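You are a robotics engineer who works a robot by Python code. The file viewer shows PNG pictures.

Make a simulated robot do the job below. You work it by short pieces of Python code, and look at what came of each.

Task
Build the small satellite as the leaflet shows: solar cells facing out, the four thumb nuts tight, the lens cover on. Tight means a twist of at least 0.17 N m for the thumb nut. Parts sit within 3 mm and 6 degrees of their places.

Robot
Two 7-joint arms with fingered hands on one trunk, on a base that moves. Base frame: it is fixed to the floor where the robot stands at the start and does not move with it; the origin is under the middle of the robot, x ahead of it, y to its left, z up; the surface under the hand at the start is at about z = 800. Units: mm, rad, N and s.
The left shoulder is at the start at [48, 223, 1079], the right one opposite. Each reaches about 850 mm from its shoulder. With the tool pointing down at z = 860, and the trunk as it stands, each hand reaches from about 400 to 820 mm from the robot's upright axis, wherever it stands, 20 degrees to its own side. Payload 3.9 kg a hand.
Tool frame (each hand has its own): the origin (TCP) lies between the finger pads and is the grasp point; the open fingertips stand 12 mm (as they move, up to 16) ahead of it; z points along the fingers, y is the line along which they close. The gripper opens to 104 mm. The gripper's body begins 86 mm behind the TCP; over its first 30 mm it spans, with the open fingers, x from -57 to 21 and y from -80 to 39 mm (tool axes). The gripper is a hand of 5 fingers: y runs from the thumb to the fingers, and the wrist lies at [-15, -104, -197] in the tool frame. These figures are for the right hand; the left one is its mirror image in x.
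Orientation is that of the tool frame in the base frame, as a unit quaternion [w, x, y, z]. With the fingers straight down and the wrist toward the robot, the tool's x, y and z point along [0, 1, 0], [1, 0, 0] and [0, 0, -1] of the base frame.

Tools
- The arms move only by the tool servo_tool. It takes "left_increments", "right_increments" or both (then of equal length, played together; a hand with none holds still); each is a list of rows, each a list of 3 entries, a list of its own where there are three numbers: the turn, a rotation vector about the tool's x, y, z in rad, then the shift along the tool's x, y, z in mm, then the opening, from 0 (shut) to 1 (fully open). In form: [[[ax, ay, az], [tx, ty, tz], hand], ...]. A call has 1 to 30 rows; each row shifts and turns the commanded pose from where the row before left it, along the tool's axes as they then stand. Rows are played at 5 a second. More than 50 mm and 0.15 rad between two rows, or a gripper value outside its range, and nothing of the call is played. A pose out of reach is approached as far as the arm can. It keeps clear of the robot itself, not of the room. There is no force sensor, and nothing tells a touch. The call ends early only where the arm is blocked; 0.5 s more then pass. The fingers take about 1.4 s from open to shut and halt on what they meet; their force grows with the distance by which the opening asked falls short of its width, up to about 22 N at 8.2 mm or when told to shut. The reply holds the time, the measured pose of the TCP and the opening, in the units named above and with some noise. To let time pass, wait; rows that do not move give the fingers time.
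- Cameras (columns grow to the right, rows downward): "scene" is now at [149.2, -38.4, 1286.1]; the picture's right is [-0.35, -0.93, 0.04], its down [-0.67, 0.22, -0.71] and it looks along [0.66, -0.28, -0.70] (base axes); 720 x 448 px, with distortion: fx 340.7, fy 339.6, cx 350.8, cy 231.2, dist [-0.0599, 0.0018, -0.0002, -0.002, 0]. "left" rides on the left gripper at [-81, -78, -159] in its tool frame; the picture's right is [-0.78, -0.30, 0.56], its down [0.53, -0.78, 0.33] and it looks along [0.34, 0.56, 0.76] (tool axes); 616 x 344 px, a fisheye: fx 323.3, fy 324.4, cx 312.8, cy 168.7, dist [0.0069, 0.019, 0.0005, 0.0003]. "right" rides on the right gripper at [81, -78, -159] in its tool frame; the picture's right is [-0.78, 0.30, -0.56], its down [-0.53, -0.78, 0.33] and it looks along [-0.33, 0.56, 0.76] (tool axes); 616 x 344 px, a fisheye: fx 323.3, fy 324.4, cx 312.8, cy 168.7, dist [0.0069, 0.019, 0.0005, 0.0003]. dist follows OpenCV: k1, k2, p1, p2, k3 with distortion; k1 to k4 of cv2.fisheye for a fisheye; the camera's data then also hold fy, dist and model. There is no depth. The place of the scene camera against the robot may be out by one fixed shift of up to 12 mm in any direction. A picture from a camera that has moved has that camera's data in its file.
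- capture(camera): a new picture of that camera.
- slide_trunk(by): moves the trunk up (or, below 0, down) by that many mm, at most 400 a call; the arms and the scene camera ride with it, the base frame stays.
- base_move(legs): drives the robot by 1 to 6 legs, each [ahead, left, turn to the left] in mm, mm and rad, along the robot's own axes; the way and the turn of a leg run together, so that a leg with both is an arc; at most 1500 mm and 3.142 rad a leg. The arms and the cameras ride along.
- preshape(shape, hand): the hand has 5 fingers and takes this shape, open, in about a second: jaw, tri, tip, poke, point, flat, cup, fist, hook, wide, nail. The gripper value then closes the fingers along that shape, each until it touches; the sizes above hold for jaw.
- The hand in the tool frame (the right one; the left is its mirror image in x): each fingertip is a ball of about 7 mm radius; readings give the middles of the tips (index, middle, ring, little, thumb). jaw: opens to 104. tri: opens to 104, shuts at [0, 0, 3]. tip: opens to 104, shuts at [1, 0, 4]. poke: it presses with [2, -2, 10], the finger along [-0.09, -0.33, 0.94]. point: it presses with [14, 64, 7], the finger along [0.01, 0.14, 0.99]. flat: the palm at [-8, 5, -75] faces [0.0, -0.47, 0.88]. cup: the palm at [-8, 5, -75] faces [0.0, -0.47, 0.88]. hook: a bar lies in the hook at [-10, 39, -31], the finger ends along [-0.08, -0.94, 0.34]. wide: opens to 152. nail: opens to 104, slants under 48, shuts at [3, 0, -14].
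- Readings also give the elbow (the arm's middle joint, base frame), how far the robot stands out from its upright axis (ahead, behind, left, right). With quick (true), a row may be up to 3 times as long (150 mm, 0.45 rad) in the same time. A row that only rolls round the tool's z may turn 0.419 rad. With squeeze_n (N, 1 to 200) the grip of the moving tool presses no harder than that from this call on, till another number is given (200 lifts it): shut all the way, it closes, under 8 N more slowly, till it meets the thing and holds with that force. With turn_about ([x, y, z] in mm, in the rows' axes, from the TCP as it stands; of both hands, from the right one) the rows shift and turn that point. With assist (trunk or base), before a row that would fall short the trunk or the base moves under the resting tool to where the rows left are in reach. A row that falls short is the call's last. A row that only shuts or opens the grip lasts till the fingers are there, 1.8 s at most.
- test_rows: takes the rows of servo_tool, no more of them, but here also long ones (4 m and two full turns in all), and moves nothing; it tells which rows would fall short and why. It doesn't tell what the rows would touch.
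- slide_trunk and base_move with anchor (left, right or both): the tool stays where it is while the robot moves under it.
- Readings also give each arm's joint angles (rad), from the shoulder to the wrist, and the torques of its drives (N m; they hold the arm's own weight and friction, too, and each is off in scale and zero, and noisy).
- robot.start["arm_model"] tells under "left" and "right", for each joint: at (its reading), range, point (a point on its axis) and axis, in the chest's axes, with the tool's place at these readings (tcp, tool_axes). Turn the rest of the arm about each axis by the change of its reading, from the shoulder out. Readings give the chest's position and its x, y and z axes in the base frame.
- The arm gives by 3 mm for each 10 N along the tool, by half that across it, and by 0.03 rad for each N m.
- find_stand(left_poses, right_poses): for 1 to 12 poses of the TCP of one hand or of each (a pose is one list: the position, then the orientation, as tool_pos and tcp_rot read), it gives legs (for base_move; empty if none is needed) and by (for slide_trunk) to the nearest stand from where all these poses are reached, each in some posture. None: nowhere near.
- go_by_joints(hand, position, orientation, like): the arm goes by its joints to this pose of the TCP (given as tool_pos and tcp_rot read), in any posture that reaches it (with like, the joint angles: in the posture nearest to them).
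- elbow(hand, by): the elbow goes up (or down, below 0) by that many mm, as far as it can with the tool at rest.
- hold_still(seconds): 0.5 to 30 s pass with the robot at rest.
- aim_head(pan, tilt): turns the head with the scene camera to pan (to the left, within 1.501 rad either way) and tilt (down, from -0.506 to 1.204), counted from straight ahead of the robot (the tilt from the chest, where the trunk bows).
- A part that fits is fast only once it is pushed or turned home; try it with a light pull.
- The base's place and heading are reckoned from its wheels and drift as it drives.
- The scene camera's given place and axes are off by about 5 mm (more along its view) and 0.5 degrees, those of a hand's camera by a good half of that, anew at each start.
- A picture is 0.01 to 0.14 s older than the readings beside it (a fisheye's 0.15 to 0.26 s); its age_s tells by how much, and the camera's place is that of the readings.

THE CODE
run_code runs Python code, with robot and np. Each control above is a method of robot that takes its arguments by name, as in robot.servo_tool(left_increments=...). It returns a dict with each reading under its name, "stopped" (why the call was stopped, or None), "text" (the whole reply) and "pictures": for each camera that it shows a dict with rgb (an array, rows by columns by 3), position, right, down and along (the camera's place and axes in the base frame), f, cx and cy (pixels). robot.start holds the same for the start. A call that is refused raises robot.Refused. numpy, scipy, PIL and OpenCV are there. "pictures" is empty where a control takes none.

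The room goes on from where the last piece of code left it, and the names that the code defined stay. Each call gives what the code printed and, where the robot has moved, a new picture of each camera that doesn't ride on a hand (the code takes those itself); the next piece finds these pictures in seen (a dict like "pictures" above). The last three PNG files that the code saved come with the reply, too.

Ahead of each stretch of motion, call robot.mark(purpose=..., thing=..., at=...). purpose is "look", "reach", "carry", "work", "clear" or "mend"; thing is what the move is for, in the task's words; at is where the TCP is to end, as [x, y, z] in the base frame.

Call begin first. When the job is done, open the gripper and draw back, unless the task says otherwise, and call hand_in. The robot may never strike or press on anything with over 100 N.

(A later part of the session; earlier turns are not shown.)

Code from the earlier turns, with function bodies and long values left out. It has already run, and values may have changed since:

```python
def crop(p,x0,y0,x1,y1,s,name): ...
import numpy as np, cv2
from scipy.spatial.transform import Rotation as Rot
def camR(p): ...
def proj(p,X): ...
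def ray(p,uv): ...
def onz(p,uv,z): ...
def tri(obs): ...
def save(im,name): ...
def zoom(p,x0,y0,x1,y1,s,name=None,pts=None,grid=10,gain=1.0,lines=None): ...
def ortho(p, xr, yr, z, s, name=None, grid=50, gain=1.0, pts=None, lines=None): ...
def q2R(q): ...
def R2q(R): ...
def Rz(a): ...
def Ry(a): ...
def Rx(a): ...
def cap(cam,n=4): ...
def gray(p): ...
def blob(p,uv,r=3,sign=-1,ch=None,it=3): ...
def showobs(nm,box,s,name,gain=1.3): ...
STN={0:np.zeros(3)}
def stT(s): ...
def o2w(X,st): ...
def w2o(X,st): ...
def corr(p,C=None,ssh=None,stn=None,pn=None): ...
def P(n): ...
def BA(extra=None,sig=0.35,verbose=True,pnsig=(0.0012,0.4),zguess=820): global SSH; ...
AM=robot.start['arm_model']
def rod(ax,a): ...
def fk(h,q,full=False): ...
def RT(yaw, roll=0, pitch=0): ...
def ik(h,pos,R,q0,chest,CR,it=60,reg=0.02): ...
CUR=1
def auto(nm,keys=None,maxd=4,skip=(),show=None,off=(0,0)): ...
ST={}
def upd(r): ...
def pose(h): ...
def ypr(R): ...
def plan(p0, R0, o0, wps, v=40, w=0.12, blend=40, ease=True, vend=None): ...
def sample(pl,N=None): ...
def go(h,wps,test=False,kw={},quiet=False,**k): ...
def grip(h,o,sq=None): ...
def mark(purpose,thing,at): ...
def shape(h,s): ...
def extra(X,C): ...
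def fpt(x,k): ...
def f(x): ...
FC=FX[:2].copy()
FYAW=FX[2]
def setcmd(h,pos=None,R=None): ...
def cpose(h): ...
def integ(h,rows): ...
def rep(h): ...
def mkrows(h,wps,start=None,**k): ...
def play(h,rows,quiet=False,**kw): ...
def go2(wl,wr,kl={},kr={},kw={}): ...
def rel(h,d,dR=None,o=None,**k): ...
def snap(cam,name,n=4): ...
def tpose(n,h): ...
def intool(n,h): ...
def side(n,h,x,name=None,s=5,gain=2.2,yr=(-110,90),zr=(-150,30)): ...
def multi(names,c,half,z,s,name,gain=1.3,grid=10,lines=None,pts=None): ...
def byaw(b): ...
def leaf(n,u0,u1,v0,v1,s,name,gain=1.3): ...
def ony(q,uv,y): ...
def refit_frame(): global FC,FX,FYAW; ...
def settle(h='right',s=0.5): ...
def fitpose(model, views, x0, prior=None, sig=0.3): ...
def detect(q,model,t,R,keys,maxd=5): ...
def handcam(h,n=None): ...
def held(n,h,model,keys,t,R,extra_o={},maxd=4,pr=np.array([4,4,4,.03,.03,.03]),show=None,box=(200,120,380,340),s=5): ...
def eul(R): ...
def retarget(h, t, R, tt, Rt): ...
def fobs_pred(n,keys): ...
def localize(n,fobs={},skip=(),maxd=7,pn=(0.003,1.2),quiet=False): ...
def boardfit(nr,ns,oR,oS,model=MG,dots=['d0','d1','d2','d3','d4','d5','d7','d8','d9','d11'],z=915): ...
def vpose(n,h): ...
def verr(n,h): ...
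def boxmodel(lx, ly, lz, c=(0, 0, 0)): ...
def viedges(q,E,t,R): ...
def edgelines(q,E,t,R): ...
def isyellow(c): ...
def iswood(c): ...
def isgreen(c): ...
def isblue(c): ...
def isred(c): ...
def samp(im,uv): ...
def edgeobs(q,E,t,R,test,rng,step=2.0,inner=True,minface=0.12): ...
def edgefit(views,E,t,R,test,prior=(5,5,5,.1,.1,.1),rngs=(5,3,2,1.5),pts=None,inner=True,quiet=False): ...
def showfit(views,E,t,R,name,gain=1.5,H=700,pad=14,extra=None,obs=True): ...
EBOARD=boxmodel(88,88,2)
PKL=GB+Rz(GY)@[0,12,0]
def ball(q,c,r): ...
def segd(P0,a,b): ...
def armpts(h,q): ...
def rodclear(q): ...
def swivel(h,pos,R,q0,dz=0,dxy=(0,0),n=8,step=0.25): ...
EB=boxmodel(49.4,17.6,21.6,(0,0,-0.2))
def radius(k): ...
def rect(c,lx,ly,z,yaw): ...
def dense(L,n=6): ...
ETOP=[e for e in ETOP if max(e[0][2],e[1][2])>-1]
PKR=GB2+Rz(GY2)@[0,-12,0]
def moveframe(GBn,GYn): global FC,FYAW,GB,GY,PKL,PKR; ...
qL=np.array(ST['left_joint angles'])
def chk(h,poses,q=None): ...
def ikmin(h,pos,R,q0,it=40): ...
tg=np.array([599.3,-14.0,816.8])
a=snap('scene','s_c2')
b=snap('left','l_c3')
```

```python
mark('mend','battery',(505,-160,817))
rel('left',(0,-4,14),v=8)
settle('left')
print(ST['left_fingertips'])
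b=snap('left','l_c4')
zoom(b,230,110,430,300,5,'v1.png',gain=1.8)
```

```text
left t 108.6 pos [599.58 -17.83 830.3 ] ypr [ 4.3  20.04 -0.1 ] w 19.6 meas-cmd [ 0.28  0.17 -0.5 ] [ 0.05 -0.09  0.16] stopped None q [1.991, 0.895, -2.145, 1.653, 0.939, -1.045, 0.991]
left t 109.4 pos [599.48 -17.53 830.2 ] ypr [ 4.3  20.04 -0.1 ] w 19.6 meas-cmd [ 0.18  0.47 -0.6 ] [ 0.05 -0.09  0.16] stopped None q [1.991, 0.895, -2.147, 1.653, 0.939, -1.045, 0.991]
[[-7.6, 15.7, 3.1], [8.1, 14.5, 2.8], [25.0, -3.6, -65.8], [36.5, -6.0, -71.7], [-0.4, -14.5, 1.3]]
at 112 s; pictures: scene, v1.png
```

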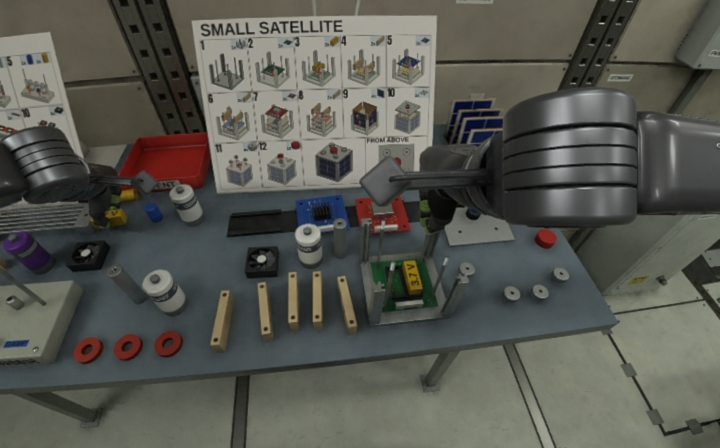

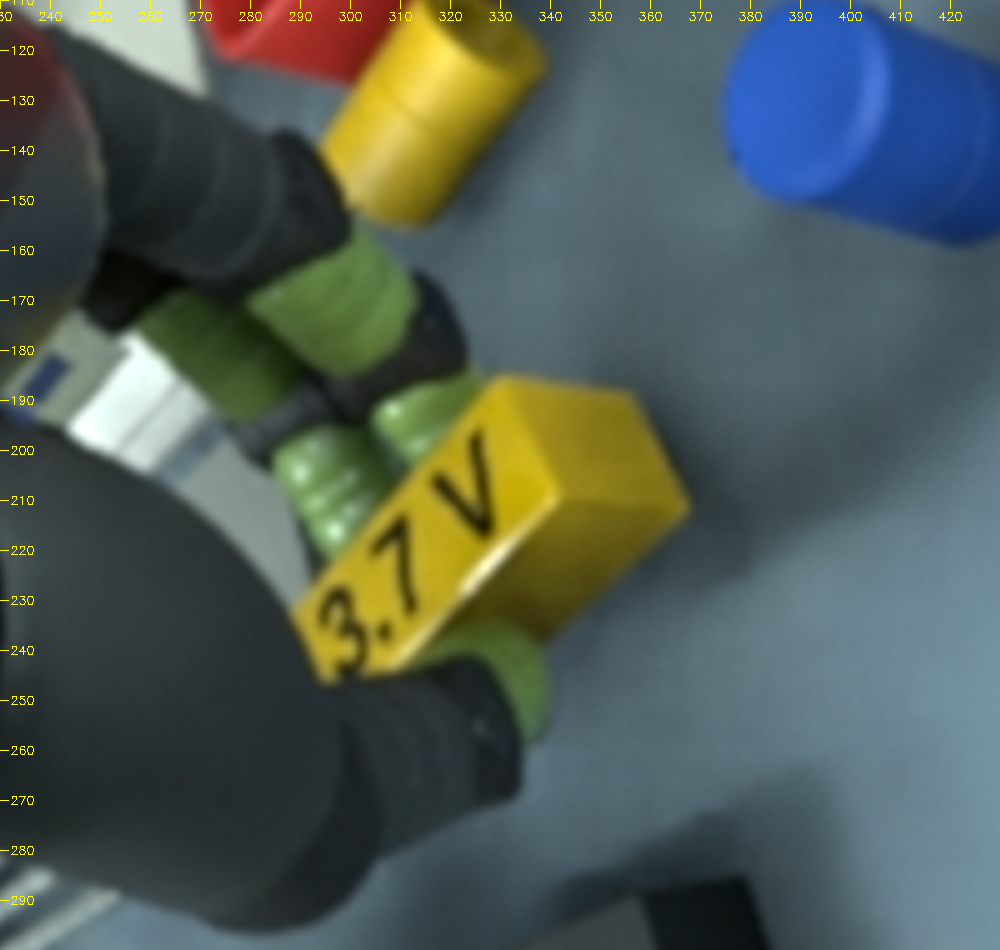

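```python
q=np.array(ST['left_joint angles'])
for pos,R in [((560,-60,858),RT(15,20)),((512,-180,850),RT(35,20)),((512,-180,817),RT(35,20)),((512,-180,890),RT(10,10)),((512,-180,880),RT(-55,0,-6)),((512,-180,817),RT(-55,0,-6))]:
    q,e,el=ikmin('left',pos,R,q); rg=np.array(AM['left']['range']); print(pos,q,round(e,1),'marg',np.minimum(q-rg[:,0],rg[:,1]-q).min().round(2),np.round(el),rodclear(q))
print(np.array(AM['left']['range']).T)
wps=[((592,-22,858),RT(6,20),None,20),((530,-110,858),RT(25,20),None,30),((512,-180,845),RT(35,20),None,25),((512,-180,816.6),RT(35,20),None,10)]
go('left',wps,test=True,blend=20)
```

```text
(560, -60, 858) [ 2.05  0.83 -2.11  1.8   0.99 -1.33  1.25] 0.0 marg 0.45 [ 276.   74. 1141.] [117, 241]
(512, -180, 850) [ 1.97  0.48 -2.01  1.79  1.2  -1.71  1.78] 0.0 marg 0.3 [ 343.  -20. 1141.] [164, 279]
(512, -180, 817) [ 1.91  0.47 -2.04  1.77  1.15 -1.67  1.82] 0.0 marg 0.33 [ 348.  -24. 1123.] [149, 272]
(512, -180, 890) [ 2.08  0.74 -1.97  2.03  1.08 -1.4   1.47] 0.0 marg 0.48 [ 291.   53. 1156.] [174, 259]
(512, -180, 880) [ 1.95  1.07 -1.9   1.85  1.86 -0.7  -0.32] 0.0 marg 0.66 [ 222.  123. 1107.] [91, 215]
(512, -180, 817) [ 1.83  1.05 -1.95  1.83  1.81 -0.56 -0.35] 0.0 marg 0.61 [ 230.  119. 1086.] [57, 201]
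[[-1.15 -0.4  -2.57  0.03 -2.86 -2.01 -3.  ]
 [ 2.97  2.57  2.57  2.51  2.86  2.01  3.  ]]
13 every row is in reach
left fingertips at the last pose, as now bent (base frame): [[529.0, -173.0, 810.0], [518.0, -161.0, 815.0], [509.0, -179.0, 887.0], [502.0, -171.0, 896.0], [501.0, -185.0, 813.0]]
at 114 s; pictures: scene
```

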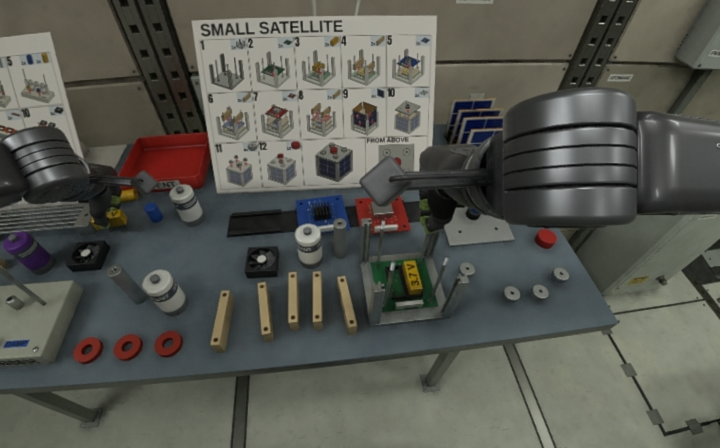

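```python
wps=[((592,-22,858),RT(6,20),None,20),((527,-110,858),RT(25,20),None,30),((507,-180,845),RT(35,20),None,25),((507,-180,816.6),RT(35,20),None,10)]
go('left',wps,blend=20)
settle('left')
print(ST['left_fingertips'])
b=snap('left','l_c5'); a=snap('scene','s_c5')
zoom(b,230,110,430,300,4,'v1.png',gain=1.8)
zoom(a,100,150,300,330,5,'v2.png',gain=1.5)
```

```text
left t 116.9 pos [ 506.68 -178.54  817.2 ] ypr [35.07 20.31 -0.09] w 12.4 meas-cmd [-0.32  1.46  0.6 ] [0.3  0.11 0.03] stopped None q [1.887, 0.48, -2.046, 1.787, 1.127, -1.672, 1.829]
left t 117.7 pos [ 506.78 -178.54  817.2 ] ypr [35.07 20.31 -0.09] w 12.4 meas-cmd [-0.22  1.46  0.6 ] [0.3  0.11 0.03] stopped None q [1.887, 0.478, -2.046, 1.785, 1.129, -1.674, 1.829]
[[-8.3, 15.6, 3.8], [8.3, 14.0, 4.1], [25.0, -3.6, -65.8], [36.5, -6.0, -71.7], [-0.4, -14.3, 2.8]]
at 122 s; pictures: scene, v1.png, v2.png
```

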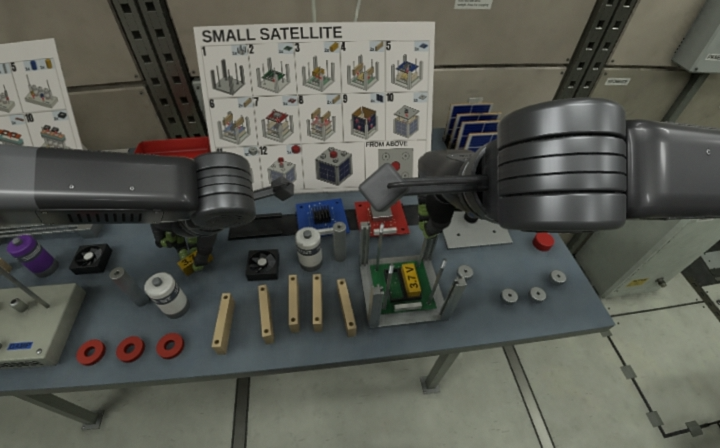

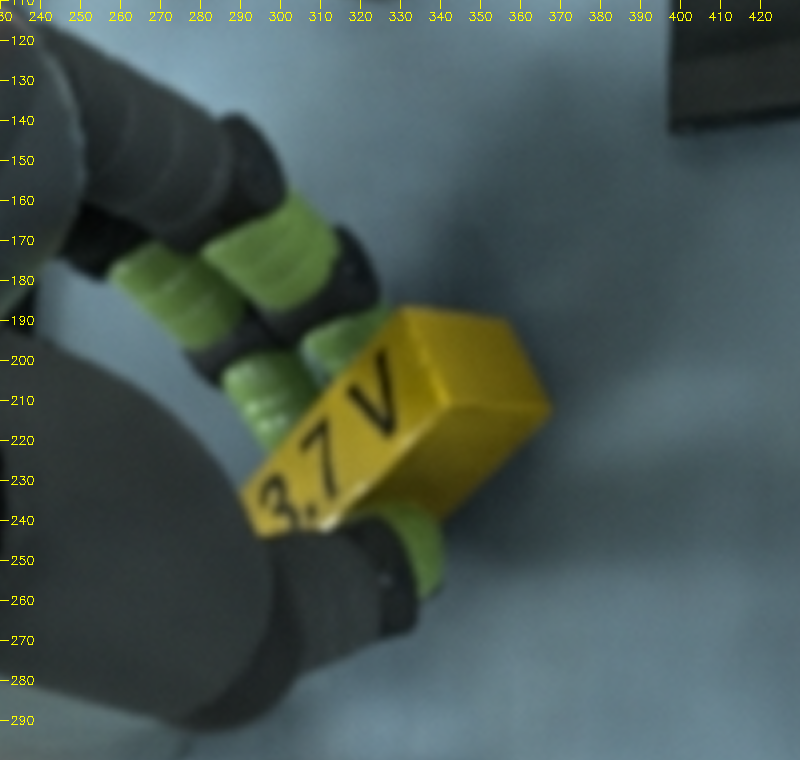

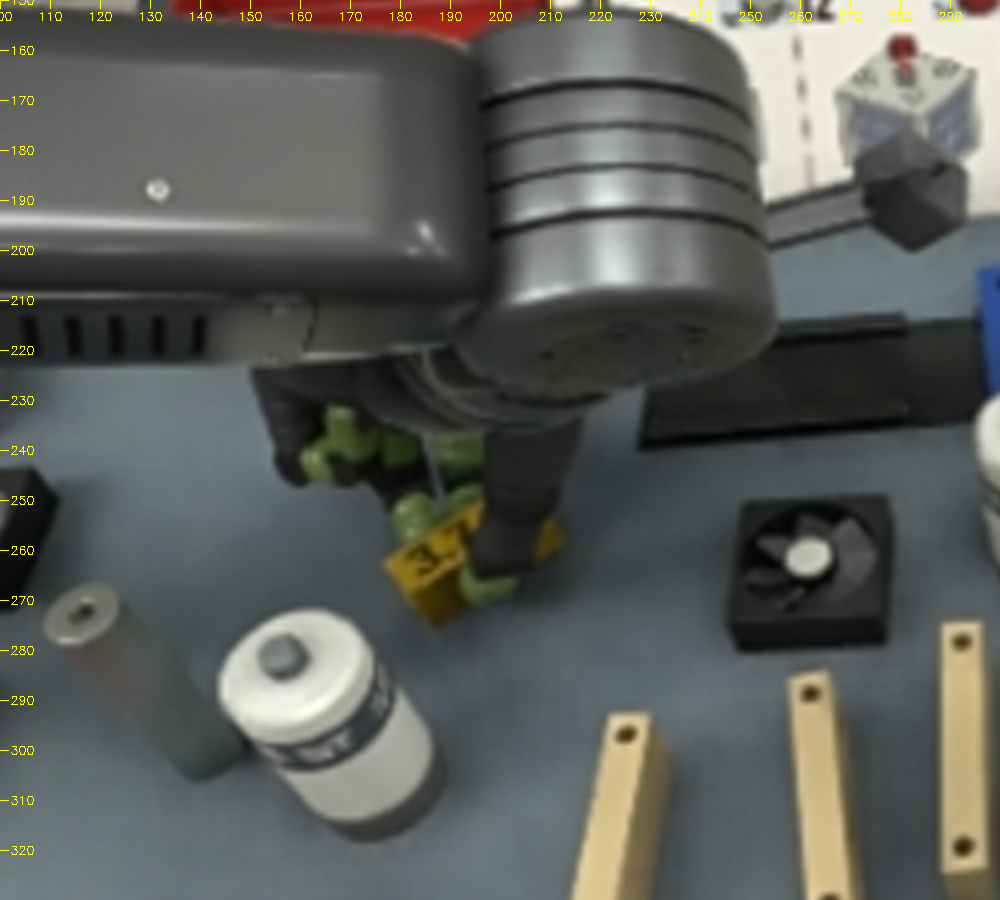

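```python
grip('left',0.30)
mark('mend','battery',(507,-180,870))
go('left',[((507,-180,846),RT(35,18),0.4,15),((507,-180,875),RT(-55,0,-6),0.7,30)],blend=12,w=0.14)
shape('left','tip')
settle('left')
b=snap('left','l_c6'); a=snap('scene','s_c6')
print(rodclear(np.array(ST['left_joint angles'])))
localize('l_c6'); localize('s_c6')
tb,Rb=edgefit([P('l_c6'),P('s_c6')],EB,np.array([507,-180,822.]),Rz(-55),isyellow,prior=(5,5,1,.01,.01,.15),rngs=(8,5,3,2,1.5))
showfit([P('l_c6'),P('s_c6')],EB,tb,Rb,'v1.png')
zoom(b,0,0,616,344,2,'v2.png',grid=50,gain=1.5)
verr('l_c6','left')
```

```text
left t 125.9 pos [ 506.88 -177.04  815.7 ] ypr [35.   20.15 -0.29] w 31.2 meas-cmd [-0.12  2.96 -0.9 ] [ 0.28 -0.14 -0.1 ] stopped None q [1.885, 0.482, -2.047, 1.789, 1.126, -1.67, 1.829]
[[-8.7, 23.2, 4.4], [9.2, 23.1, 4.0], [25.0, -7.3, -55.6], [36.6, -8.3, -62.5], [0.4, -23.0, 2.9]]
left t 129.9 pos [ 507.68 -178.04  875.2 ] ypr [-55.01   0.07  -6.27] w 72.1 meas-cmd [0.68 1.96 0.2 ] [-0.19 -0.21 -0.01] stopped None q [1.967, 1.086, -1.963, 1.866, 1.874, -0.651, -0.344]
tip [[-1.6, 57.7, 2.1], [9.3, -4.0, -44.3], [24.8, -6.5, -54.8], [36.6, -8.3, -62.5], [-0.4, -58.9, 2.2]] 99.3
left t 131.3 pos [ 507.28 -178.84  875.4 ] ypr [-54.79   0.05  -6.27] w 96.8 meas-cmd [0.28 1.16 0.4 ] [-0.19 -0.2   0.21] stopped None q [1.969, 1.086, -1.963, 1.868, 1.871, -0.653, -0.337]
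[85, 215]
l_c6 loc 12 med 0.12 [-0.06  2.87  0.07 -0.09 -1.45  0.06] []
s_c6 loc 24 med 0.11 [ 0.06 -0.06  0.33  0.01 -0.16  0.02] []
edgefit [ 505.8  -179.66  822.51] [-50.97   1.25  -0.91] n [121, 103] med 0.22 sd [0.11 0.05 0.18 0.15 0.23 0.14]
vision [ 505.13 -178.19  875.2 ] [-54.86  -0.08  -6.11] vis-cmd [-1.87  1.81  0.2 ] [-0.14  0.    0.14]
at 135 s; pictures: scene, v1.png, v2.png
```

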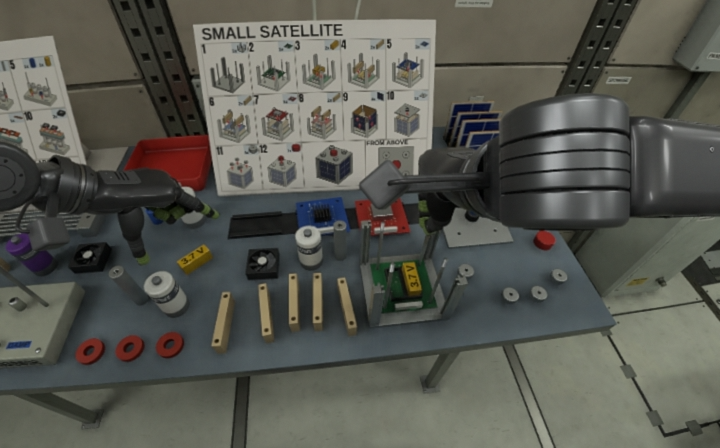

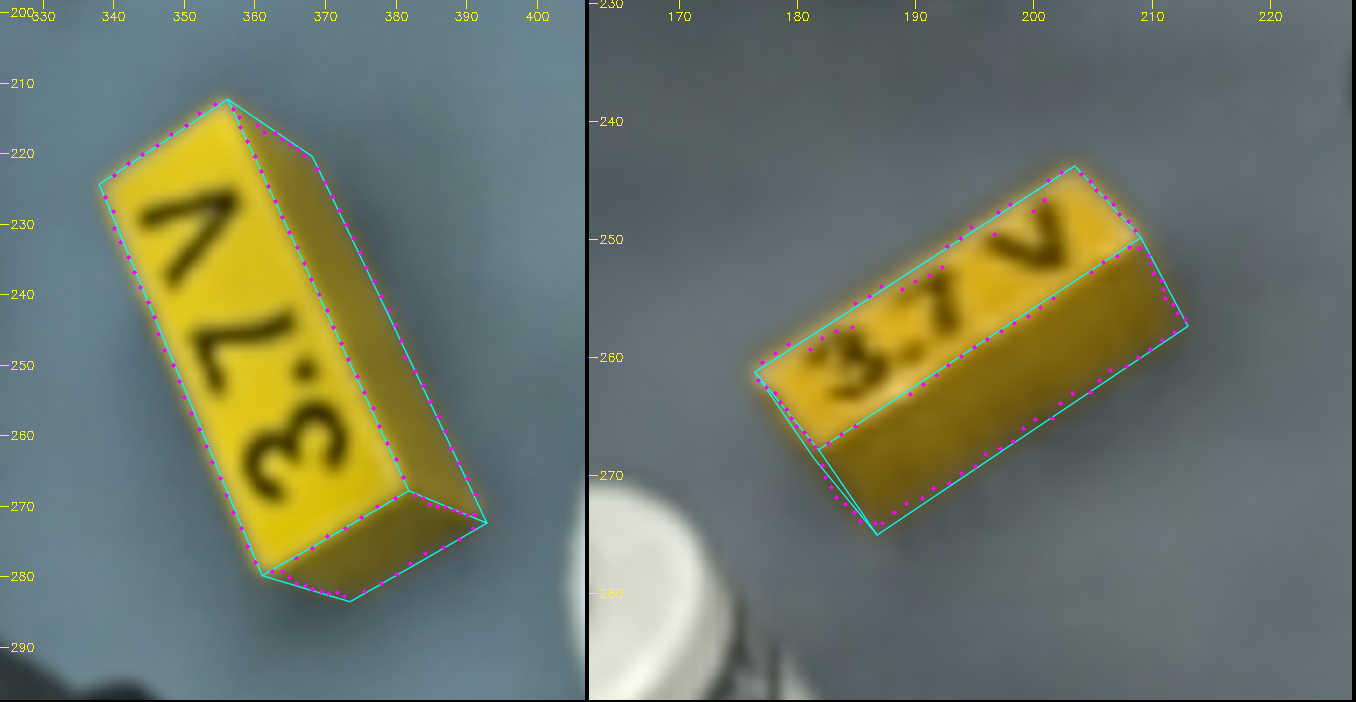

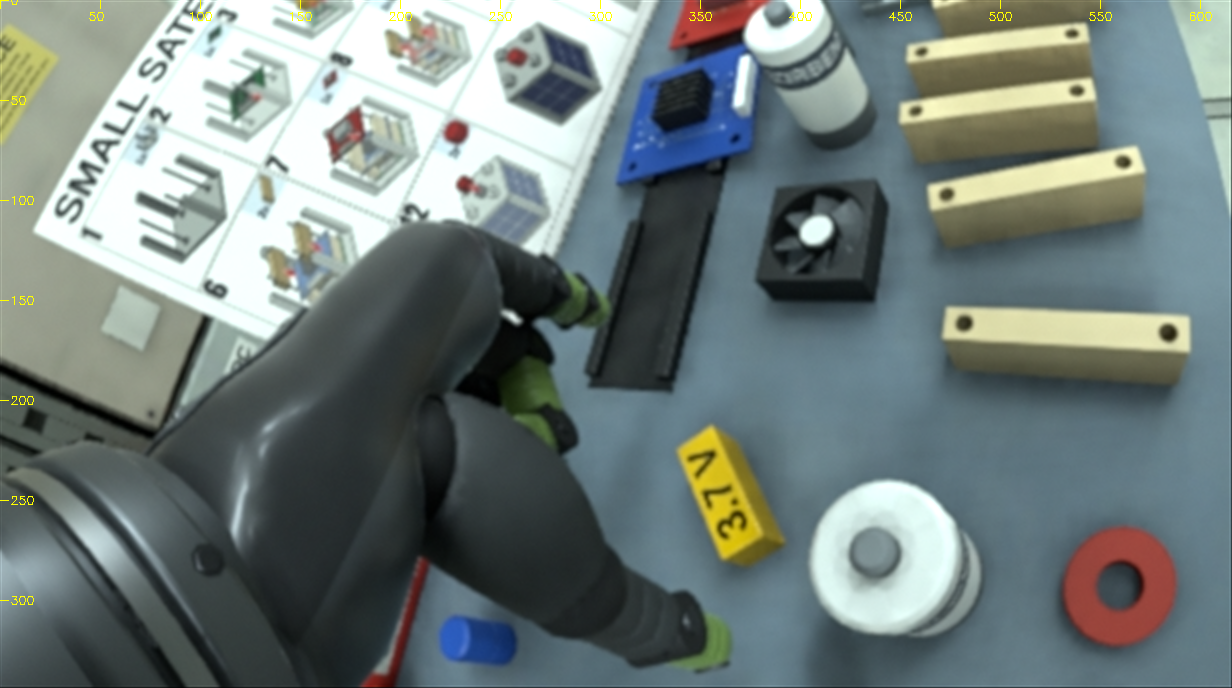

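```python
tg=np.array([508.2,-180.7,817.6])
mark('reach','battery',tg)
go('left',[(tg+[0,0,22],RT(-51,0,-6),0.66,25),(tg,None,0.62,10)],blend=5)
settle('left')
print(ST['left_fingertips'],rodclear(np.array(ST['left_joint angles'])))
b=snap('left','l_c7'); a=snap('scene','s_c7')
q=handcam('left','l_c7')
pv,Rv=cpose('left'); 
t0=Rv.T@(tb-(pv+[-1.9,1.8,0.2])); R0=Rv.T@Rz(-51)
tt,Rt=edgefit([q],EB,t0,R0,isyellow,prior=(3,3,1,.01,.01,.02),rngs=(5,3,2,1.5))
print(t0,tt)
showfit([q],EB,tt,Rt,'v1.png',pad=30)
zoom(a,130,190,270,310,7,'v2.png',gain=1.5)
```

```text
left t 137.5 pos [ 507.48 -179.24  817.5 ] ypr [-51.07  -0.1   -5.8 ] w 64.8 meas-cmd [-0.72  1.46 -0.1 ] [ 0.09  0.21 -0.07] stopped None q [1.866, 1.059, -2.021, 1.862, 1.7, -0.511, -0.202]
left t 138.0 pos [ 507.38 -179.34  817.6 ] ypr [-51.07  -0.1   -5.8 ] w 64.8 meas-cmd [-0.82  1.36  0.  ] [ 0.09  0.21 -0.07] stopped None q [1.866, 1.059, -2.021, 1.862, 1.7, -0.511, -0.202]
[[-0.5, 39.6, 4.1], [8.6, -4.3, -47.5], [24.8, -6.5, -54.8], [36.2, -8.2, -62.1], [0.5, -39.4, 2.1]] [61, 205]
edgefit [-0.98  1.17 -4.93] [ -89.92   -2.19 -174.98] n [105] med 0.17 sd [0.16 0.16 0.32 0.26 0.19 0.15]
[-0.87  0.77 -4.65] [-0.98  1.17 -4.93]
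at 138 s; pictures: scene, v1.png, v2.png
```

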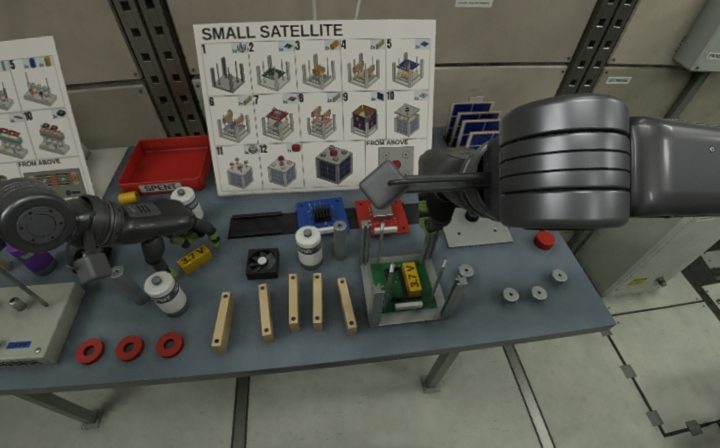

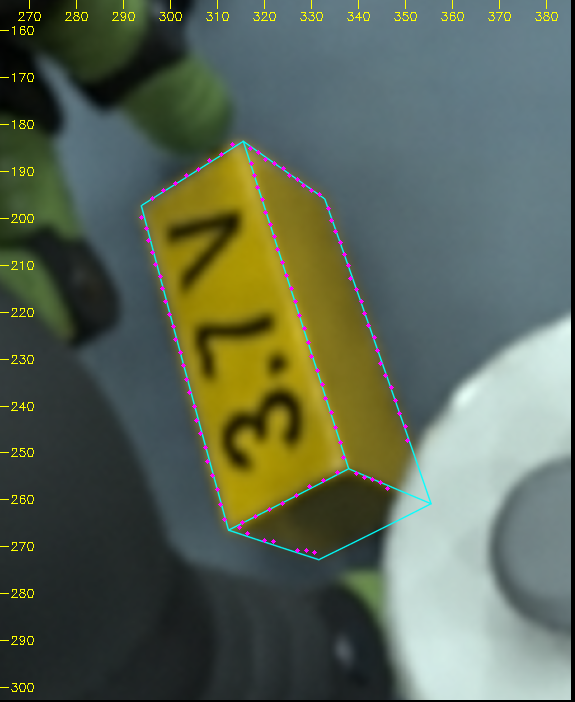

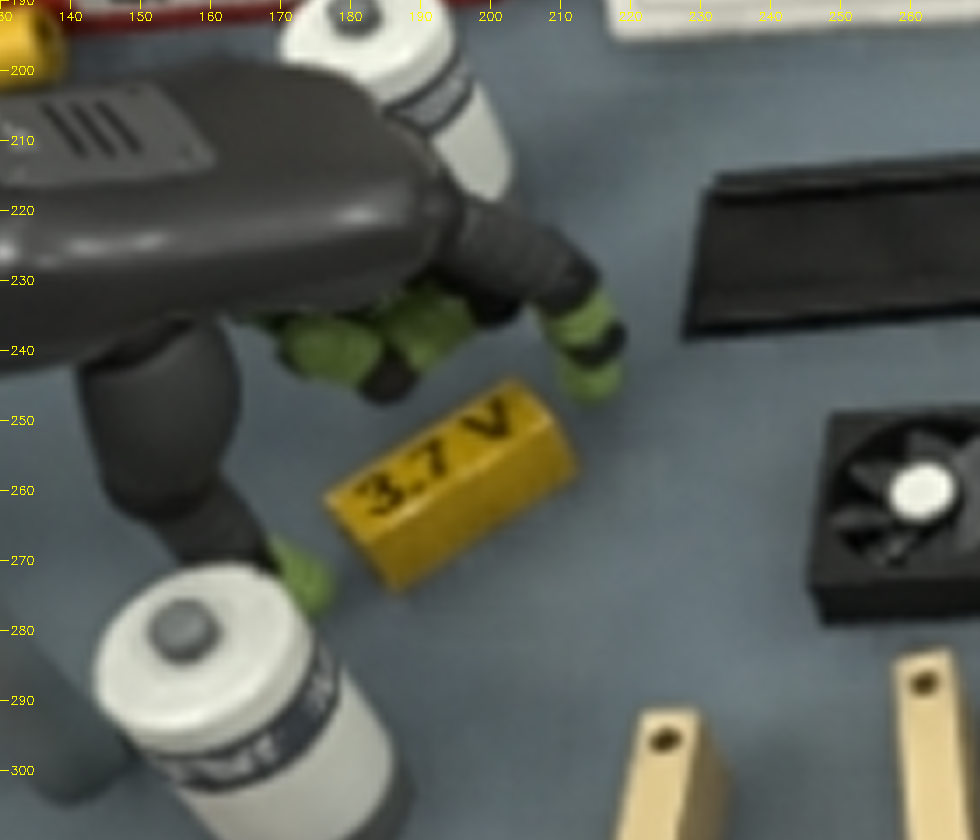

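```python
grip('left',0.3,6)
mark('carry','battery',(PKL[0],PKL[1],840))
rel('left',(0,0,14),v=8)
settle('left')
print(ST['left_fingertips'])
b=snap('left','l_c8')
q=handcam('left','l_c8')
tt,Rt=edgefit([q],EB,tt,Rt,isyellow,prior=(3,3,2,.05,.05,.05),rngs=(5,3,2,1.5))
showfit([q],EB,tt,Rt,'v1.png',pad=30)
q=np.array(ST['right_joint angles'])
for pos,R in [((430,-580,960),RT(40)),((440,-650,950),RT(90)),((395,-416,900),RT(95)),((395,-416,822),RT(95)),((420,-540,945),RT(90)),((420,-540,850),RT(90)),((420,-472,850),RT(90))]:
    q,e,el=ikmin('right',pos,R,q); rg=np.array(AM['right']['range']); print(pos,q,round(e,1),'marg',np.minimum(q-rg[:,0],rg[:,1]-q).min().round(2),np.round(el))
go('right',[((440,-660,950),RT(90),0.3)],test=True)
```

```text
left t 139.3 pos [ 507.38 -179.24  817.5 ] ypr [-51.07  -0.1   -5.8 ] w 44.7 meas-cmd [-0.82  1.46 -0.1 ] [ 0.09  0.21 -0.07] stopped None q [1.866, 1.059, -2.021, 1.862, 1.7, -0.511, -0.201]
[[-0.3, 27.8, 3.8], [8.9, -2.7, -53.1], [24.9, -7.4, -60.9], [35.8, -7.2, -66.1], [-0.2, -33.5, 2.6]]
left t 141.3 pos [ 507.98 -179.54  831.1 ] ypr [-51.07  -0.1   -5.8 ] w 44.6 meas-cmd [-0.22  1.16 -0.5 ] [ 0.09  0.21 -0.07] stopped None q [1.911, 1.065, -2.032, 1.874, 1.723, -0.534, -0.197]
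left t 141.8 pos [ 507.98 -179.34  831.2 ] ypr [-51.07  -0.1   -5.8 ] w 44.6 meas-cmd [-0.22  1.36 -0.4 ] [ 0.09  0.21 -0.07] stopped None q [1.911, 1.065, -2.032, 1.876, 1.723, -0.534, -0.197]
[[-0.3, 27.8, 3.8], [9.3, -1.8, -58.0], [26.3, -5.5, -64.7], [36.1, -6.6, -71.5], [-0.2, -33.5, 2.6]]
edgefit [-1.65 -1.67 -5.62] [ -89.51   -2.53 -174.32] n [100] med 0.16 sd [0.2  0.19 0.39 0.3  0.18 0.17]
(430, -580, 960) [ 1.7   1.18 -1.27  2.19  1.54 -1.2   0.34] 0.0 marg 0.33 [ 191. -897. 1082.]
(440, -650, 950) [ 1.59  1.15 -1.2   1.73  2.11 -1.47 -0.96] 0.0 marg 0.54 [ 199. -893. 1067.]
(395, -416, 900) [ 1.58  0.7  -1.35  1.98  1.8  -1.14 -0.43] 0.0 marg 0.53 [ 312. -796. 1049.]
(395, -416, 822) [ 1.45  0.7  -1.44  1.96  1.66 -1.02 -0.49] 0.0 marg 0.55 [ 304. -797. 1012.]
(420, -540, 945) [ 1.63  0.99 -1.25  1.92  2.   -1.3  -0.65] 0.0 marg 0.59 [ 244. -865. 1068.]
(420, -540, 850) [ 1.45  1.01 -1.34  1.94  1.87 -1.13 -0.75] 0.0 marg 0.57 [ 234. -869. 1033.]
(420, -472, 850) [ 1.48  0.84 -1.38  1.95  1.77 -1.08 -0.56] 0.0 marg 0.57 [ 277. -832. 1028.]
15 every row is in reach
right fingertips at the last pose, as now bent (base frame): [[439.0, -654.0, 946.0], [449.0, -661.0, 1009.0], [466.0, -664.0, 1016.0], [478.0, -665.0, 1020.0], [443.0, -664.0, 947.0]]
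at 142 s; pictures: scene, v1.png
```

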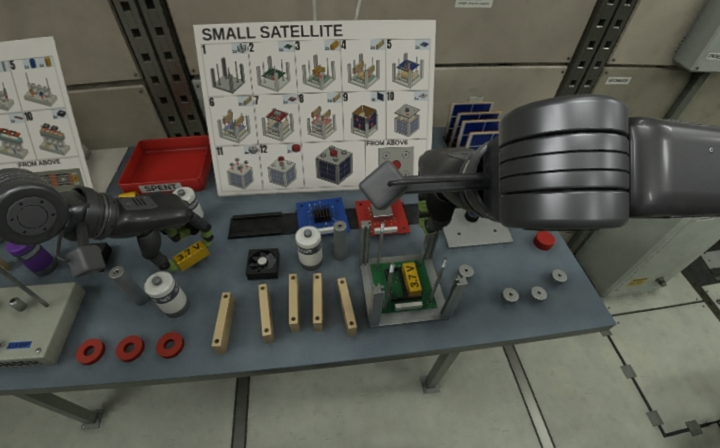

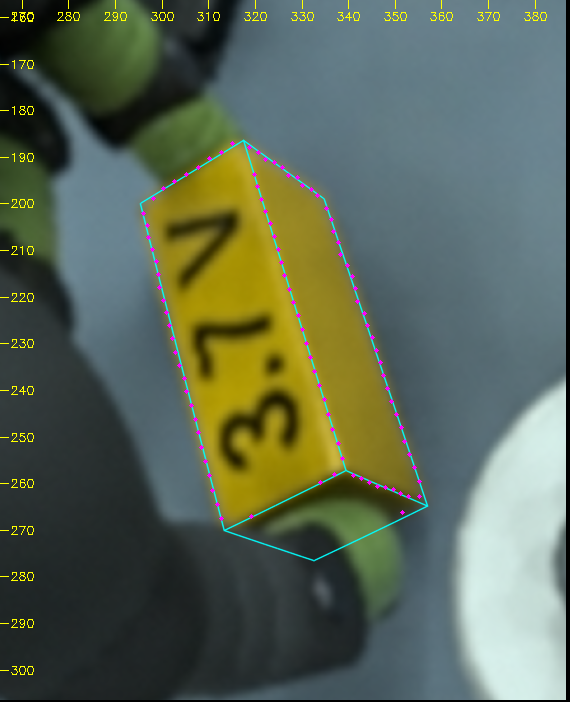

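```python
mark('carry','battery',(PKL[0]+2,PKL[1],950))
go2([((505,-200,925),RT(-45,0,-6),None,30),((440,-430,955),RT(-5,0,-6),None,40),((PKL[0]+2.5,PKL[1]-0.5,948),RT(-0.3,0,-6),None,30)],
    [((440,-665,950),RT(90),None)],kl=dict(blend=50))
settle('left')
print(ST['left_fingertips'])
b=snap('left','l_c9'); a=snap('scene','s_c9'); c=snap('right','r_c9')
zoom(b,0,0,616,344,2,'v1.png',grid=50,gain=1.5)
zoom(c,0,0,616,344,2,'v2.png',grid=50,gain=1.5)
for n in ['l_c9','s_c9','r_c9']: localize(n)
eL=verr('l_c9','left'); eR=verr('r_c9','right')
```

```text
left t 145.9 pos [ 422.5  -490.54  946.9 ] ypr [-0.16  0.01 -5.84] w 45.5 meas-cmd [-0.31  3.78 -1.1 ] [0.01 0.16 0.14] stopped None q [2.18, -0.024, -1.778, 1.883, 1.243, -1.47, 1.955]
right t 145.9 pos [ 440.51 -664.34  950.1 ] ypr [89.89  0.11 -0.34] w 0.4 meas-cmd [0.51 0.66 0.1 ] [ 0.34  0.11 -0.11] stopped None q [1.588, 1.168, -1.199, 1.721, 2.108, -1.482, -0.979]
left t 146.4 pos [ 422.5  -490.74  946.9 ] ypr [-0.16  0.01 -5.84] w 45.6 meas-cmd [-0.31  3.58 -1.1 ] [0.01 0.16 0.14] stopped None q [2.18, -0.026, -1.778, 1.883, 1.243, -1.47, 1.955]
[[-0.6, 28.0, 4.2], [9.3, -1.8, -58.0], [24.7, -3.0, -64.9], [36.1, -6.6, -71.5], [1.6, -32.8, 4.0]]
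l_c9 loc 11 med 0.16 [-2.79  0.16 -1.31 -0.76 -0.42 -0.03] []
s_c9 loc 20 med 0.09 [ 0.02 -0.17  0.01  0.07  0.   -0.22] []
r_c9 loc 10 med 0.18 [-1.2  -0.42 -0.61 -1.28  1.8  -0.4 ] [('tFR', [0.6, -0.5])]
vision [ 421.38 -491.44  946.82] [-0.1  -0.17 -5.87] vis-cmd [-1.43  2.88 -1.18] [-0.17  0.13  0.2 ]
vision [ 439.57 -663.13  949.91] [89.97  0.05 -0.15] vis-cmd [-0.43  1.87 -0.09] [ 0.15  0.05 -0.03]
at 146 s; pictures: scene, v1.png, v2.png
```

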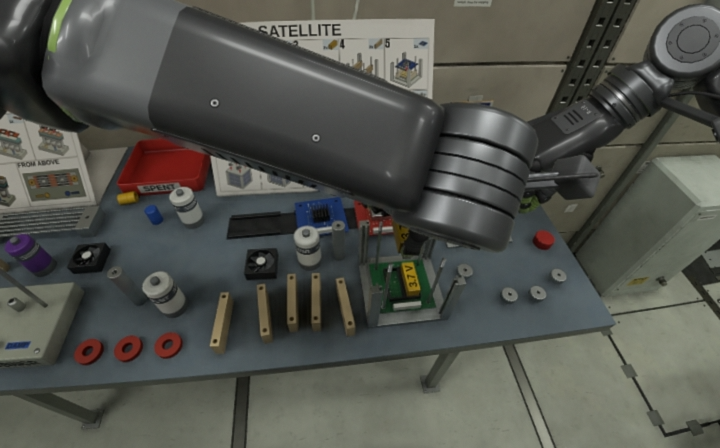

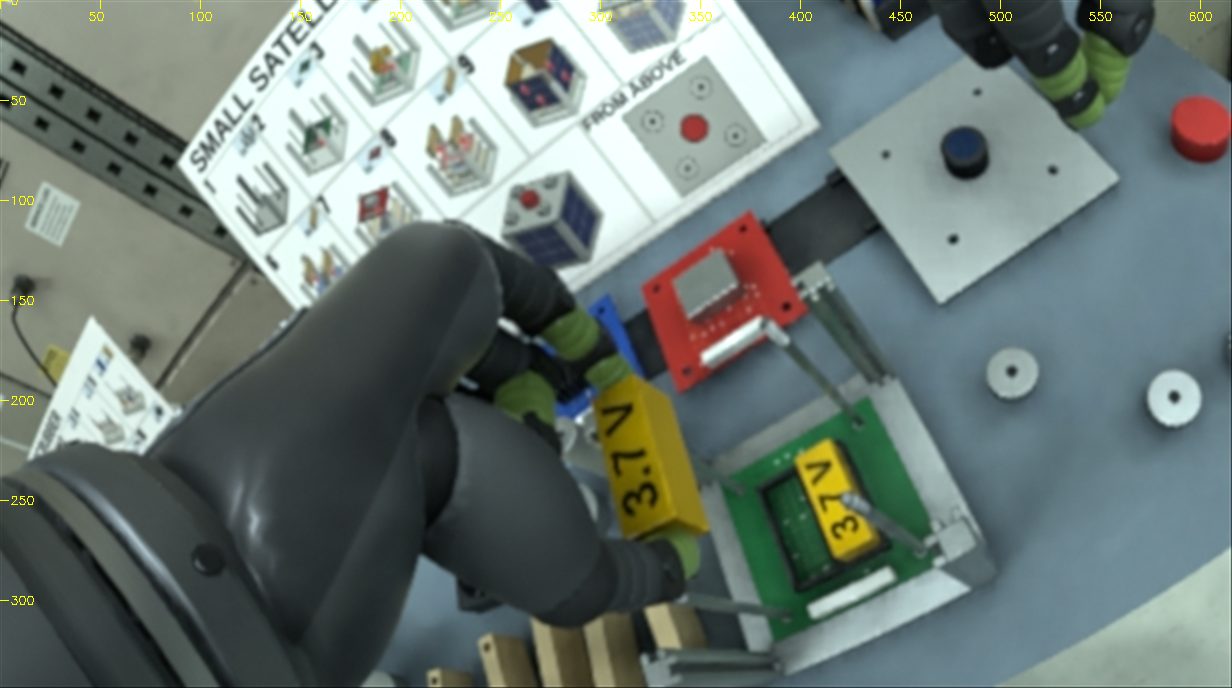

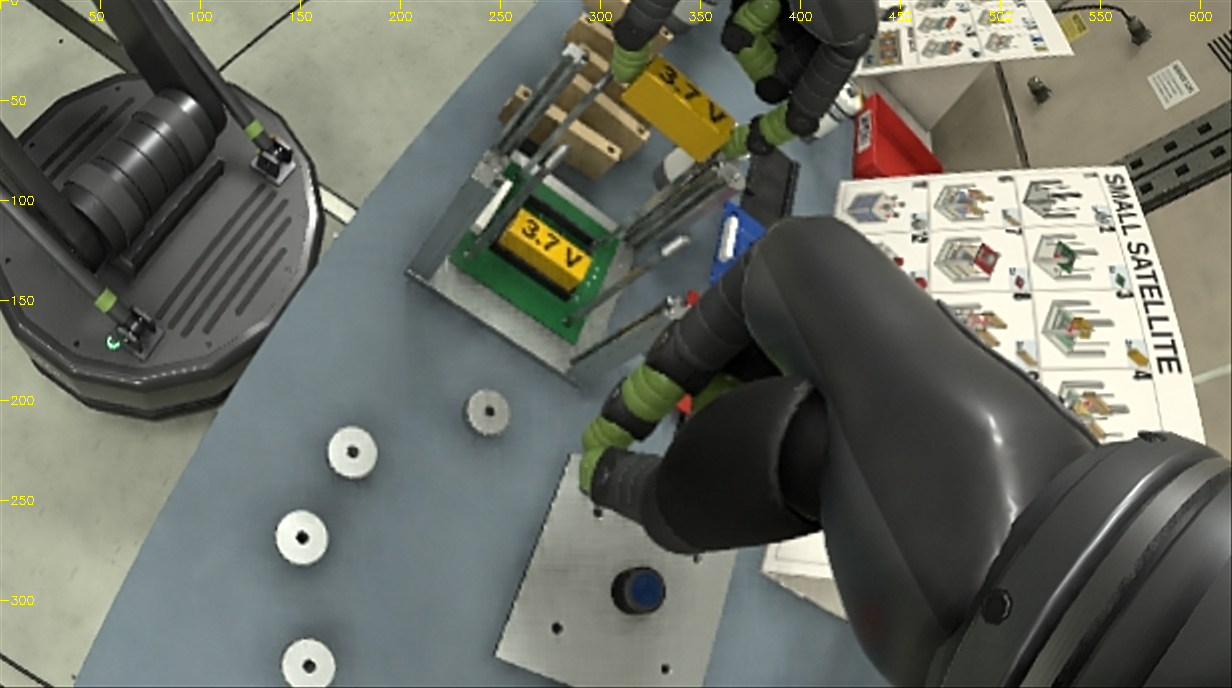

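```python
pv,Rv=vpose('l_c9','left')
V=[P('l_c9'),P('r_c9')]
tw,Rw=edgefit(V,EB,pv+Rv@tt,Rv@Rt,isyellow,prior=(3,3,3,.06,.06,.06),rngs=(4,3,2,1.5))
print('in tool',Rv.T@(tw-pv))
showfit(V,EB,tw,Rw,'v1.png',pad=20)
V3=V+[P('s_c9')]
tr_,Rr_=edgefit(V3,ETOP,np.array([PKR[0],PKR[1],835.8]),Rz(FYAW),isyellow,prior=(3,3,1,.01,.01,.03),rngs=(3,2,1.5))
showfit(V3,ETOP,tr_,Rr_,'v2.png',pad=20,H=500)
tg_,Rg_=edgefit(V3,EBOARD,np.array([FC[0],FC[1],813.6]),Rz(FYAW),isgreen,prior=(3,3,1,.01,.01,.03),rngs=(3,2,1.5))
print(PKL,PKR,FC,FYAW)
ex=[dense(rect(PKL,51.7,19.4,820.6,FYAW))]
showfit(V3,EBOARD,tg_,Rg_,'v3.png',pad=10,H=600,extra=ex,gain=2)
```

```text
edgefit [ 419.28 -492.24  951.8 ] [-2.34  2.37 -1.29] n [96, 81] med 0.39 sd [0.09 0.1  0.14 0.24 0.21 0.16]
in tool [-0.81 -1.58 -5.16]
edgefit [ 419.61 -517.77  836.63] [-0.89  1.06 -0.57] n [69, 63, 73] med 0.16 sd [0.07 0.05 0.09 0.46 0.28 0.17]
edgefit [ 420.14 -505.61  813.48] [-0.39 -0.15  0.33] n [138, 126, 101] med 0.15 sd [0.05 0.04 0.08 0.09 0.12 0.06]
[ 420.31 -493.82  813.6 ] [ 420.1  -517.82  813.6 ] [ 419.9  -506.62] -0.2584615815480984
at 146 s; pictures: v1.png, v2.png, v3.png
```

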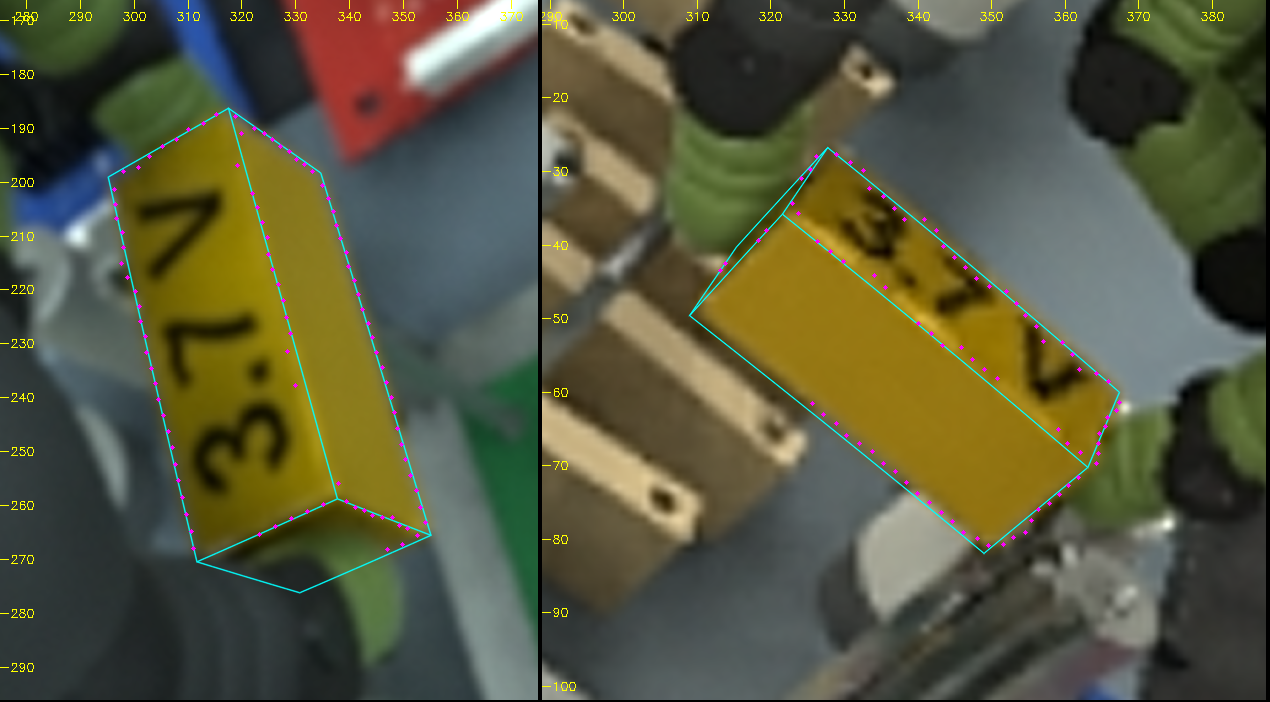

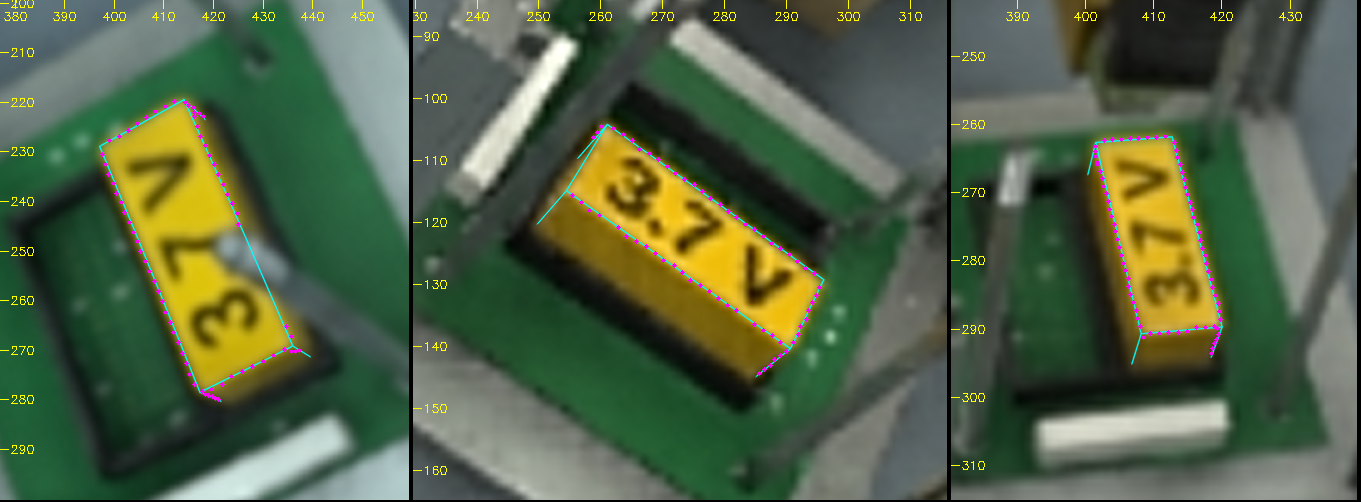

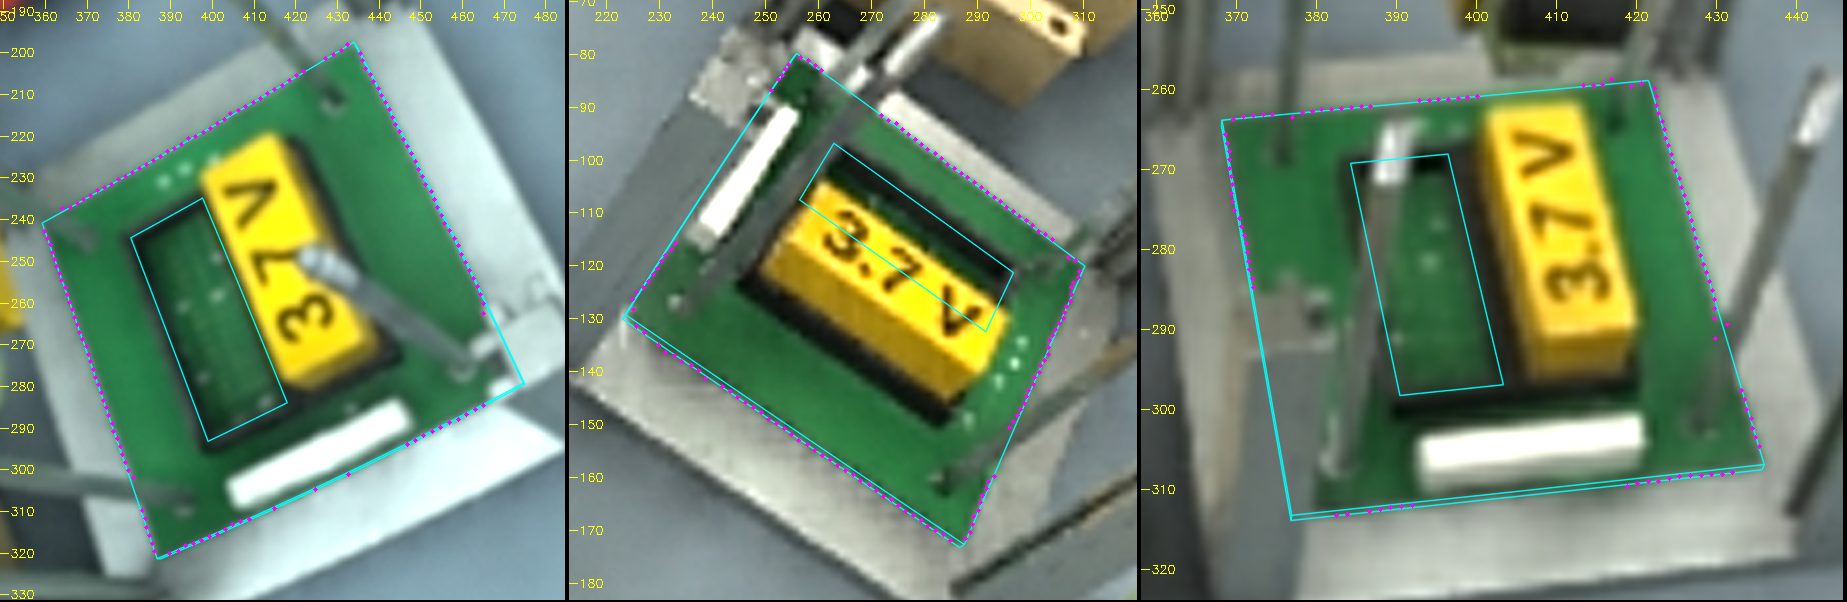

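```python
print(eul(Rv@Rt))
Rest=Rot.from_euler('ZXY',[-1.5,2.0,-1.0],degrees=True).as_matrix()
pn_,Rn_=retarget('left',tw,Rest,np.array([420.2,-493.7,849.5]),Rz(-0.3))
print(pn_,ypr(Rn_))
mark('carry','battery',pn_+[0,0,-9])
go('left',[(pn_+[0,0,70],Rn_,None,20),(pn_,None,None,18)],blend=10)
settle('left')
print(ST['left_fingertips'])
b=snap('left','l_d1'); a=snap('scene','s_d1'); c=snap('right','r_d1')
for n in ['l_d1','s_d1','r_d1']: localize(n)
eL=verr('l_d1','left')
V=[P('l_d1'),P('r_d1'),P('s_d1')]
tw,Rw=edgefit(V,EB,np.array([420.2,-493.7,849.5]),Rz(-0.3),isyellow,prior=(3,3,3,.06,.06,.06),rngs=(3,2,1.5))
ex=[dense(rect(PKL,51.7,19.4,820.6,FYAW))]
showfit(V,EB,tw,Rw,'v1.png',pad=22,H=600,extra=ex,gain=2)
zoom(b,0,0,616,344,2,'v2.png',grid=50,gain=1.5)
zoom(c,150,0,450,220,4,'v3.png',grid=50,gain=1.5)
```

```text
[-0.33  2.39 -0.2 ]
[ 423.71 -495.84  845.71] [ 0.94 -1.98 -4.96]
left t 148.6 pos [ 424.8  -494.54  844.3 ] ypr [ 0.98 -1.83 -5.01] w 43.6 meas-cmd [ 1.09  1.3  -1.41] [ 0.15 -0.05  0.04] stopped None q [1.782, -0.023, -1.778, 1.88, 0.883, -1.6, 1.995]
left t 149.1 pos [ 424.6  -494.44  844.5 ] ypr [ 0.98 -1.83 -5.01] w 43.6 meas-cmd [ 0.89  1.4  -1.21] [ 0.15 -0.05  0.04] stopped None q [1.782, -0.021, -1.778, 1.88, 0.883, -1.6, 1.995]
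[[0.4, 27.6, 3.0], [9.3, -1.8, -58.0], [24.7, -3.0, -64.9], [36.1, -6.6, -71.5], [0.8, -33.1, 3.2]]
l_d1 loc 7 med 0.20 [-2.52  1.48  2.49 -0.69  0.02 -0.58] []
s_d1 loc 19 med 0.10 [ 0.08 -0.41  0.29 -0.12 -0.13 -0.16] []
r_d1 loc 11 med 0.28 [-1.07 -1.81  0.63 -1.68  1.92 -0.37] [('sp1a', [-0.7, -2.1]), ('tube2', [-0.6, -1.3])]
vision [ 422.94 -494.38  844.3 ] [ 1.09 -2.11 -4.93] vis-cmd [-0.76  1.46 -1.41] [-0.13  0.02  0.16]
edgefit [ 420.77 -494.33  848.99] [ 0.13 -1.38 -0.16] n [65, 70] med 0.28 sd [0.11 0.14 0.2  0.57 0.23 0.19]
at 149 s; pictures: scene, v1.png, v2.png, v3.png
```

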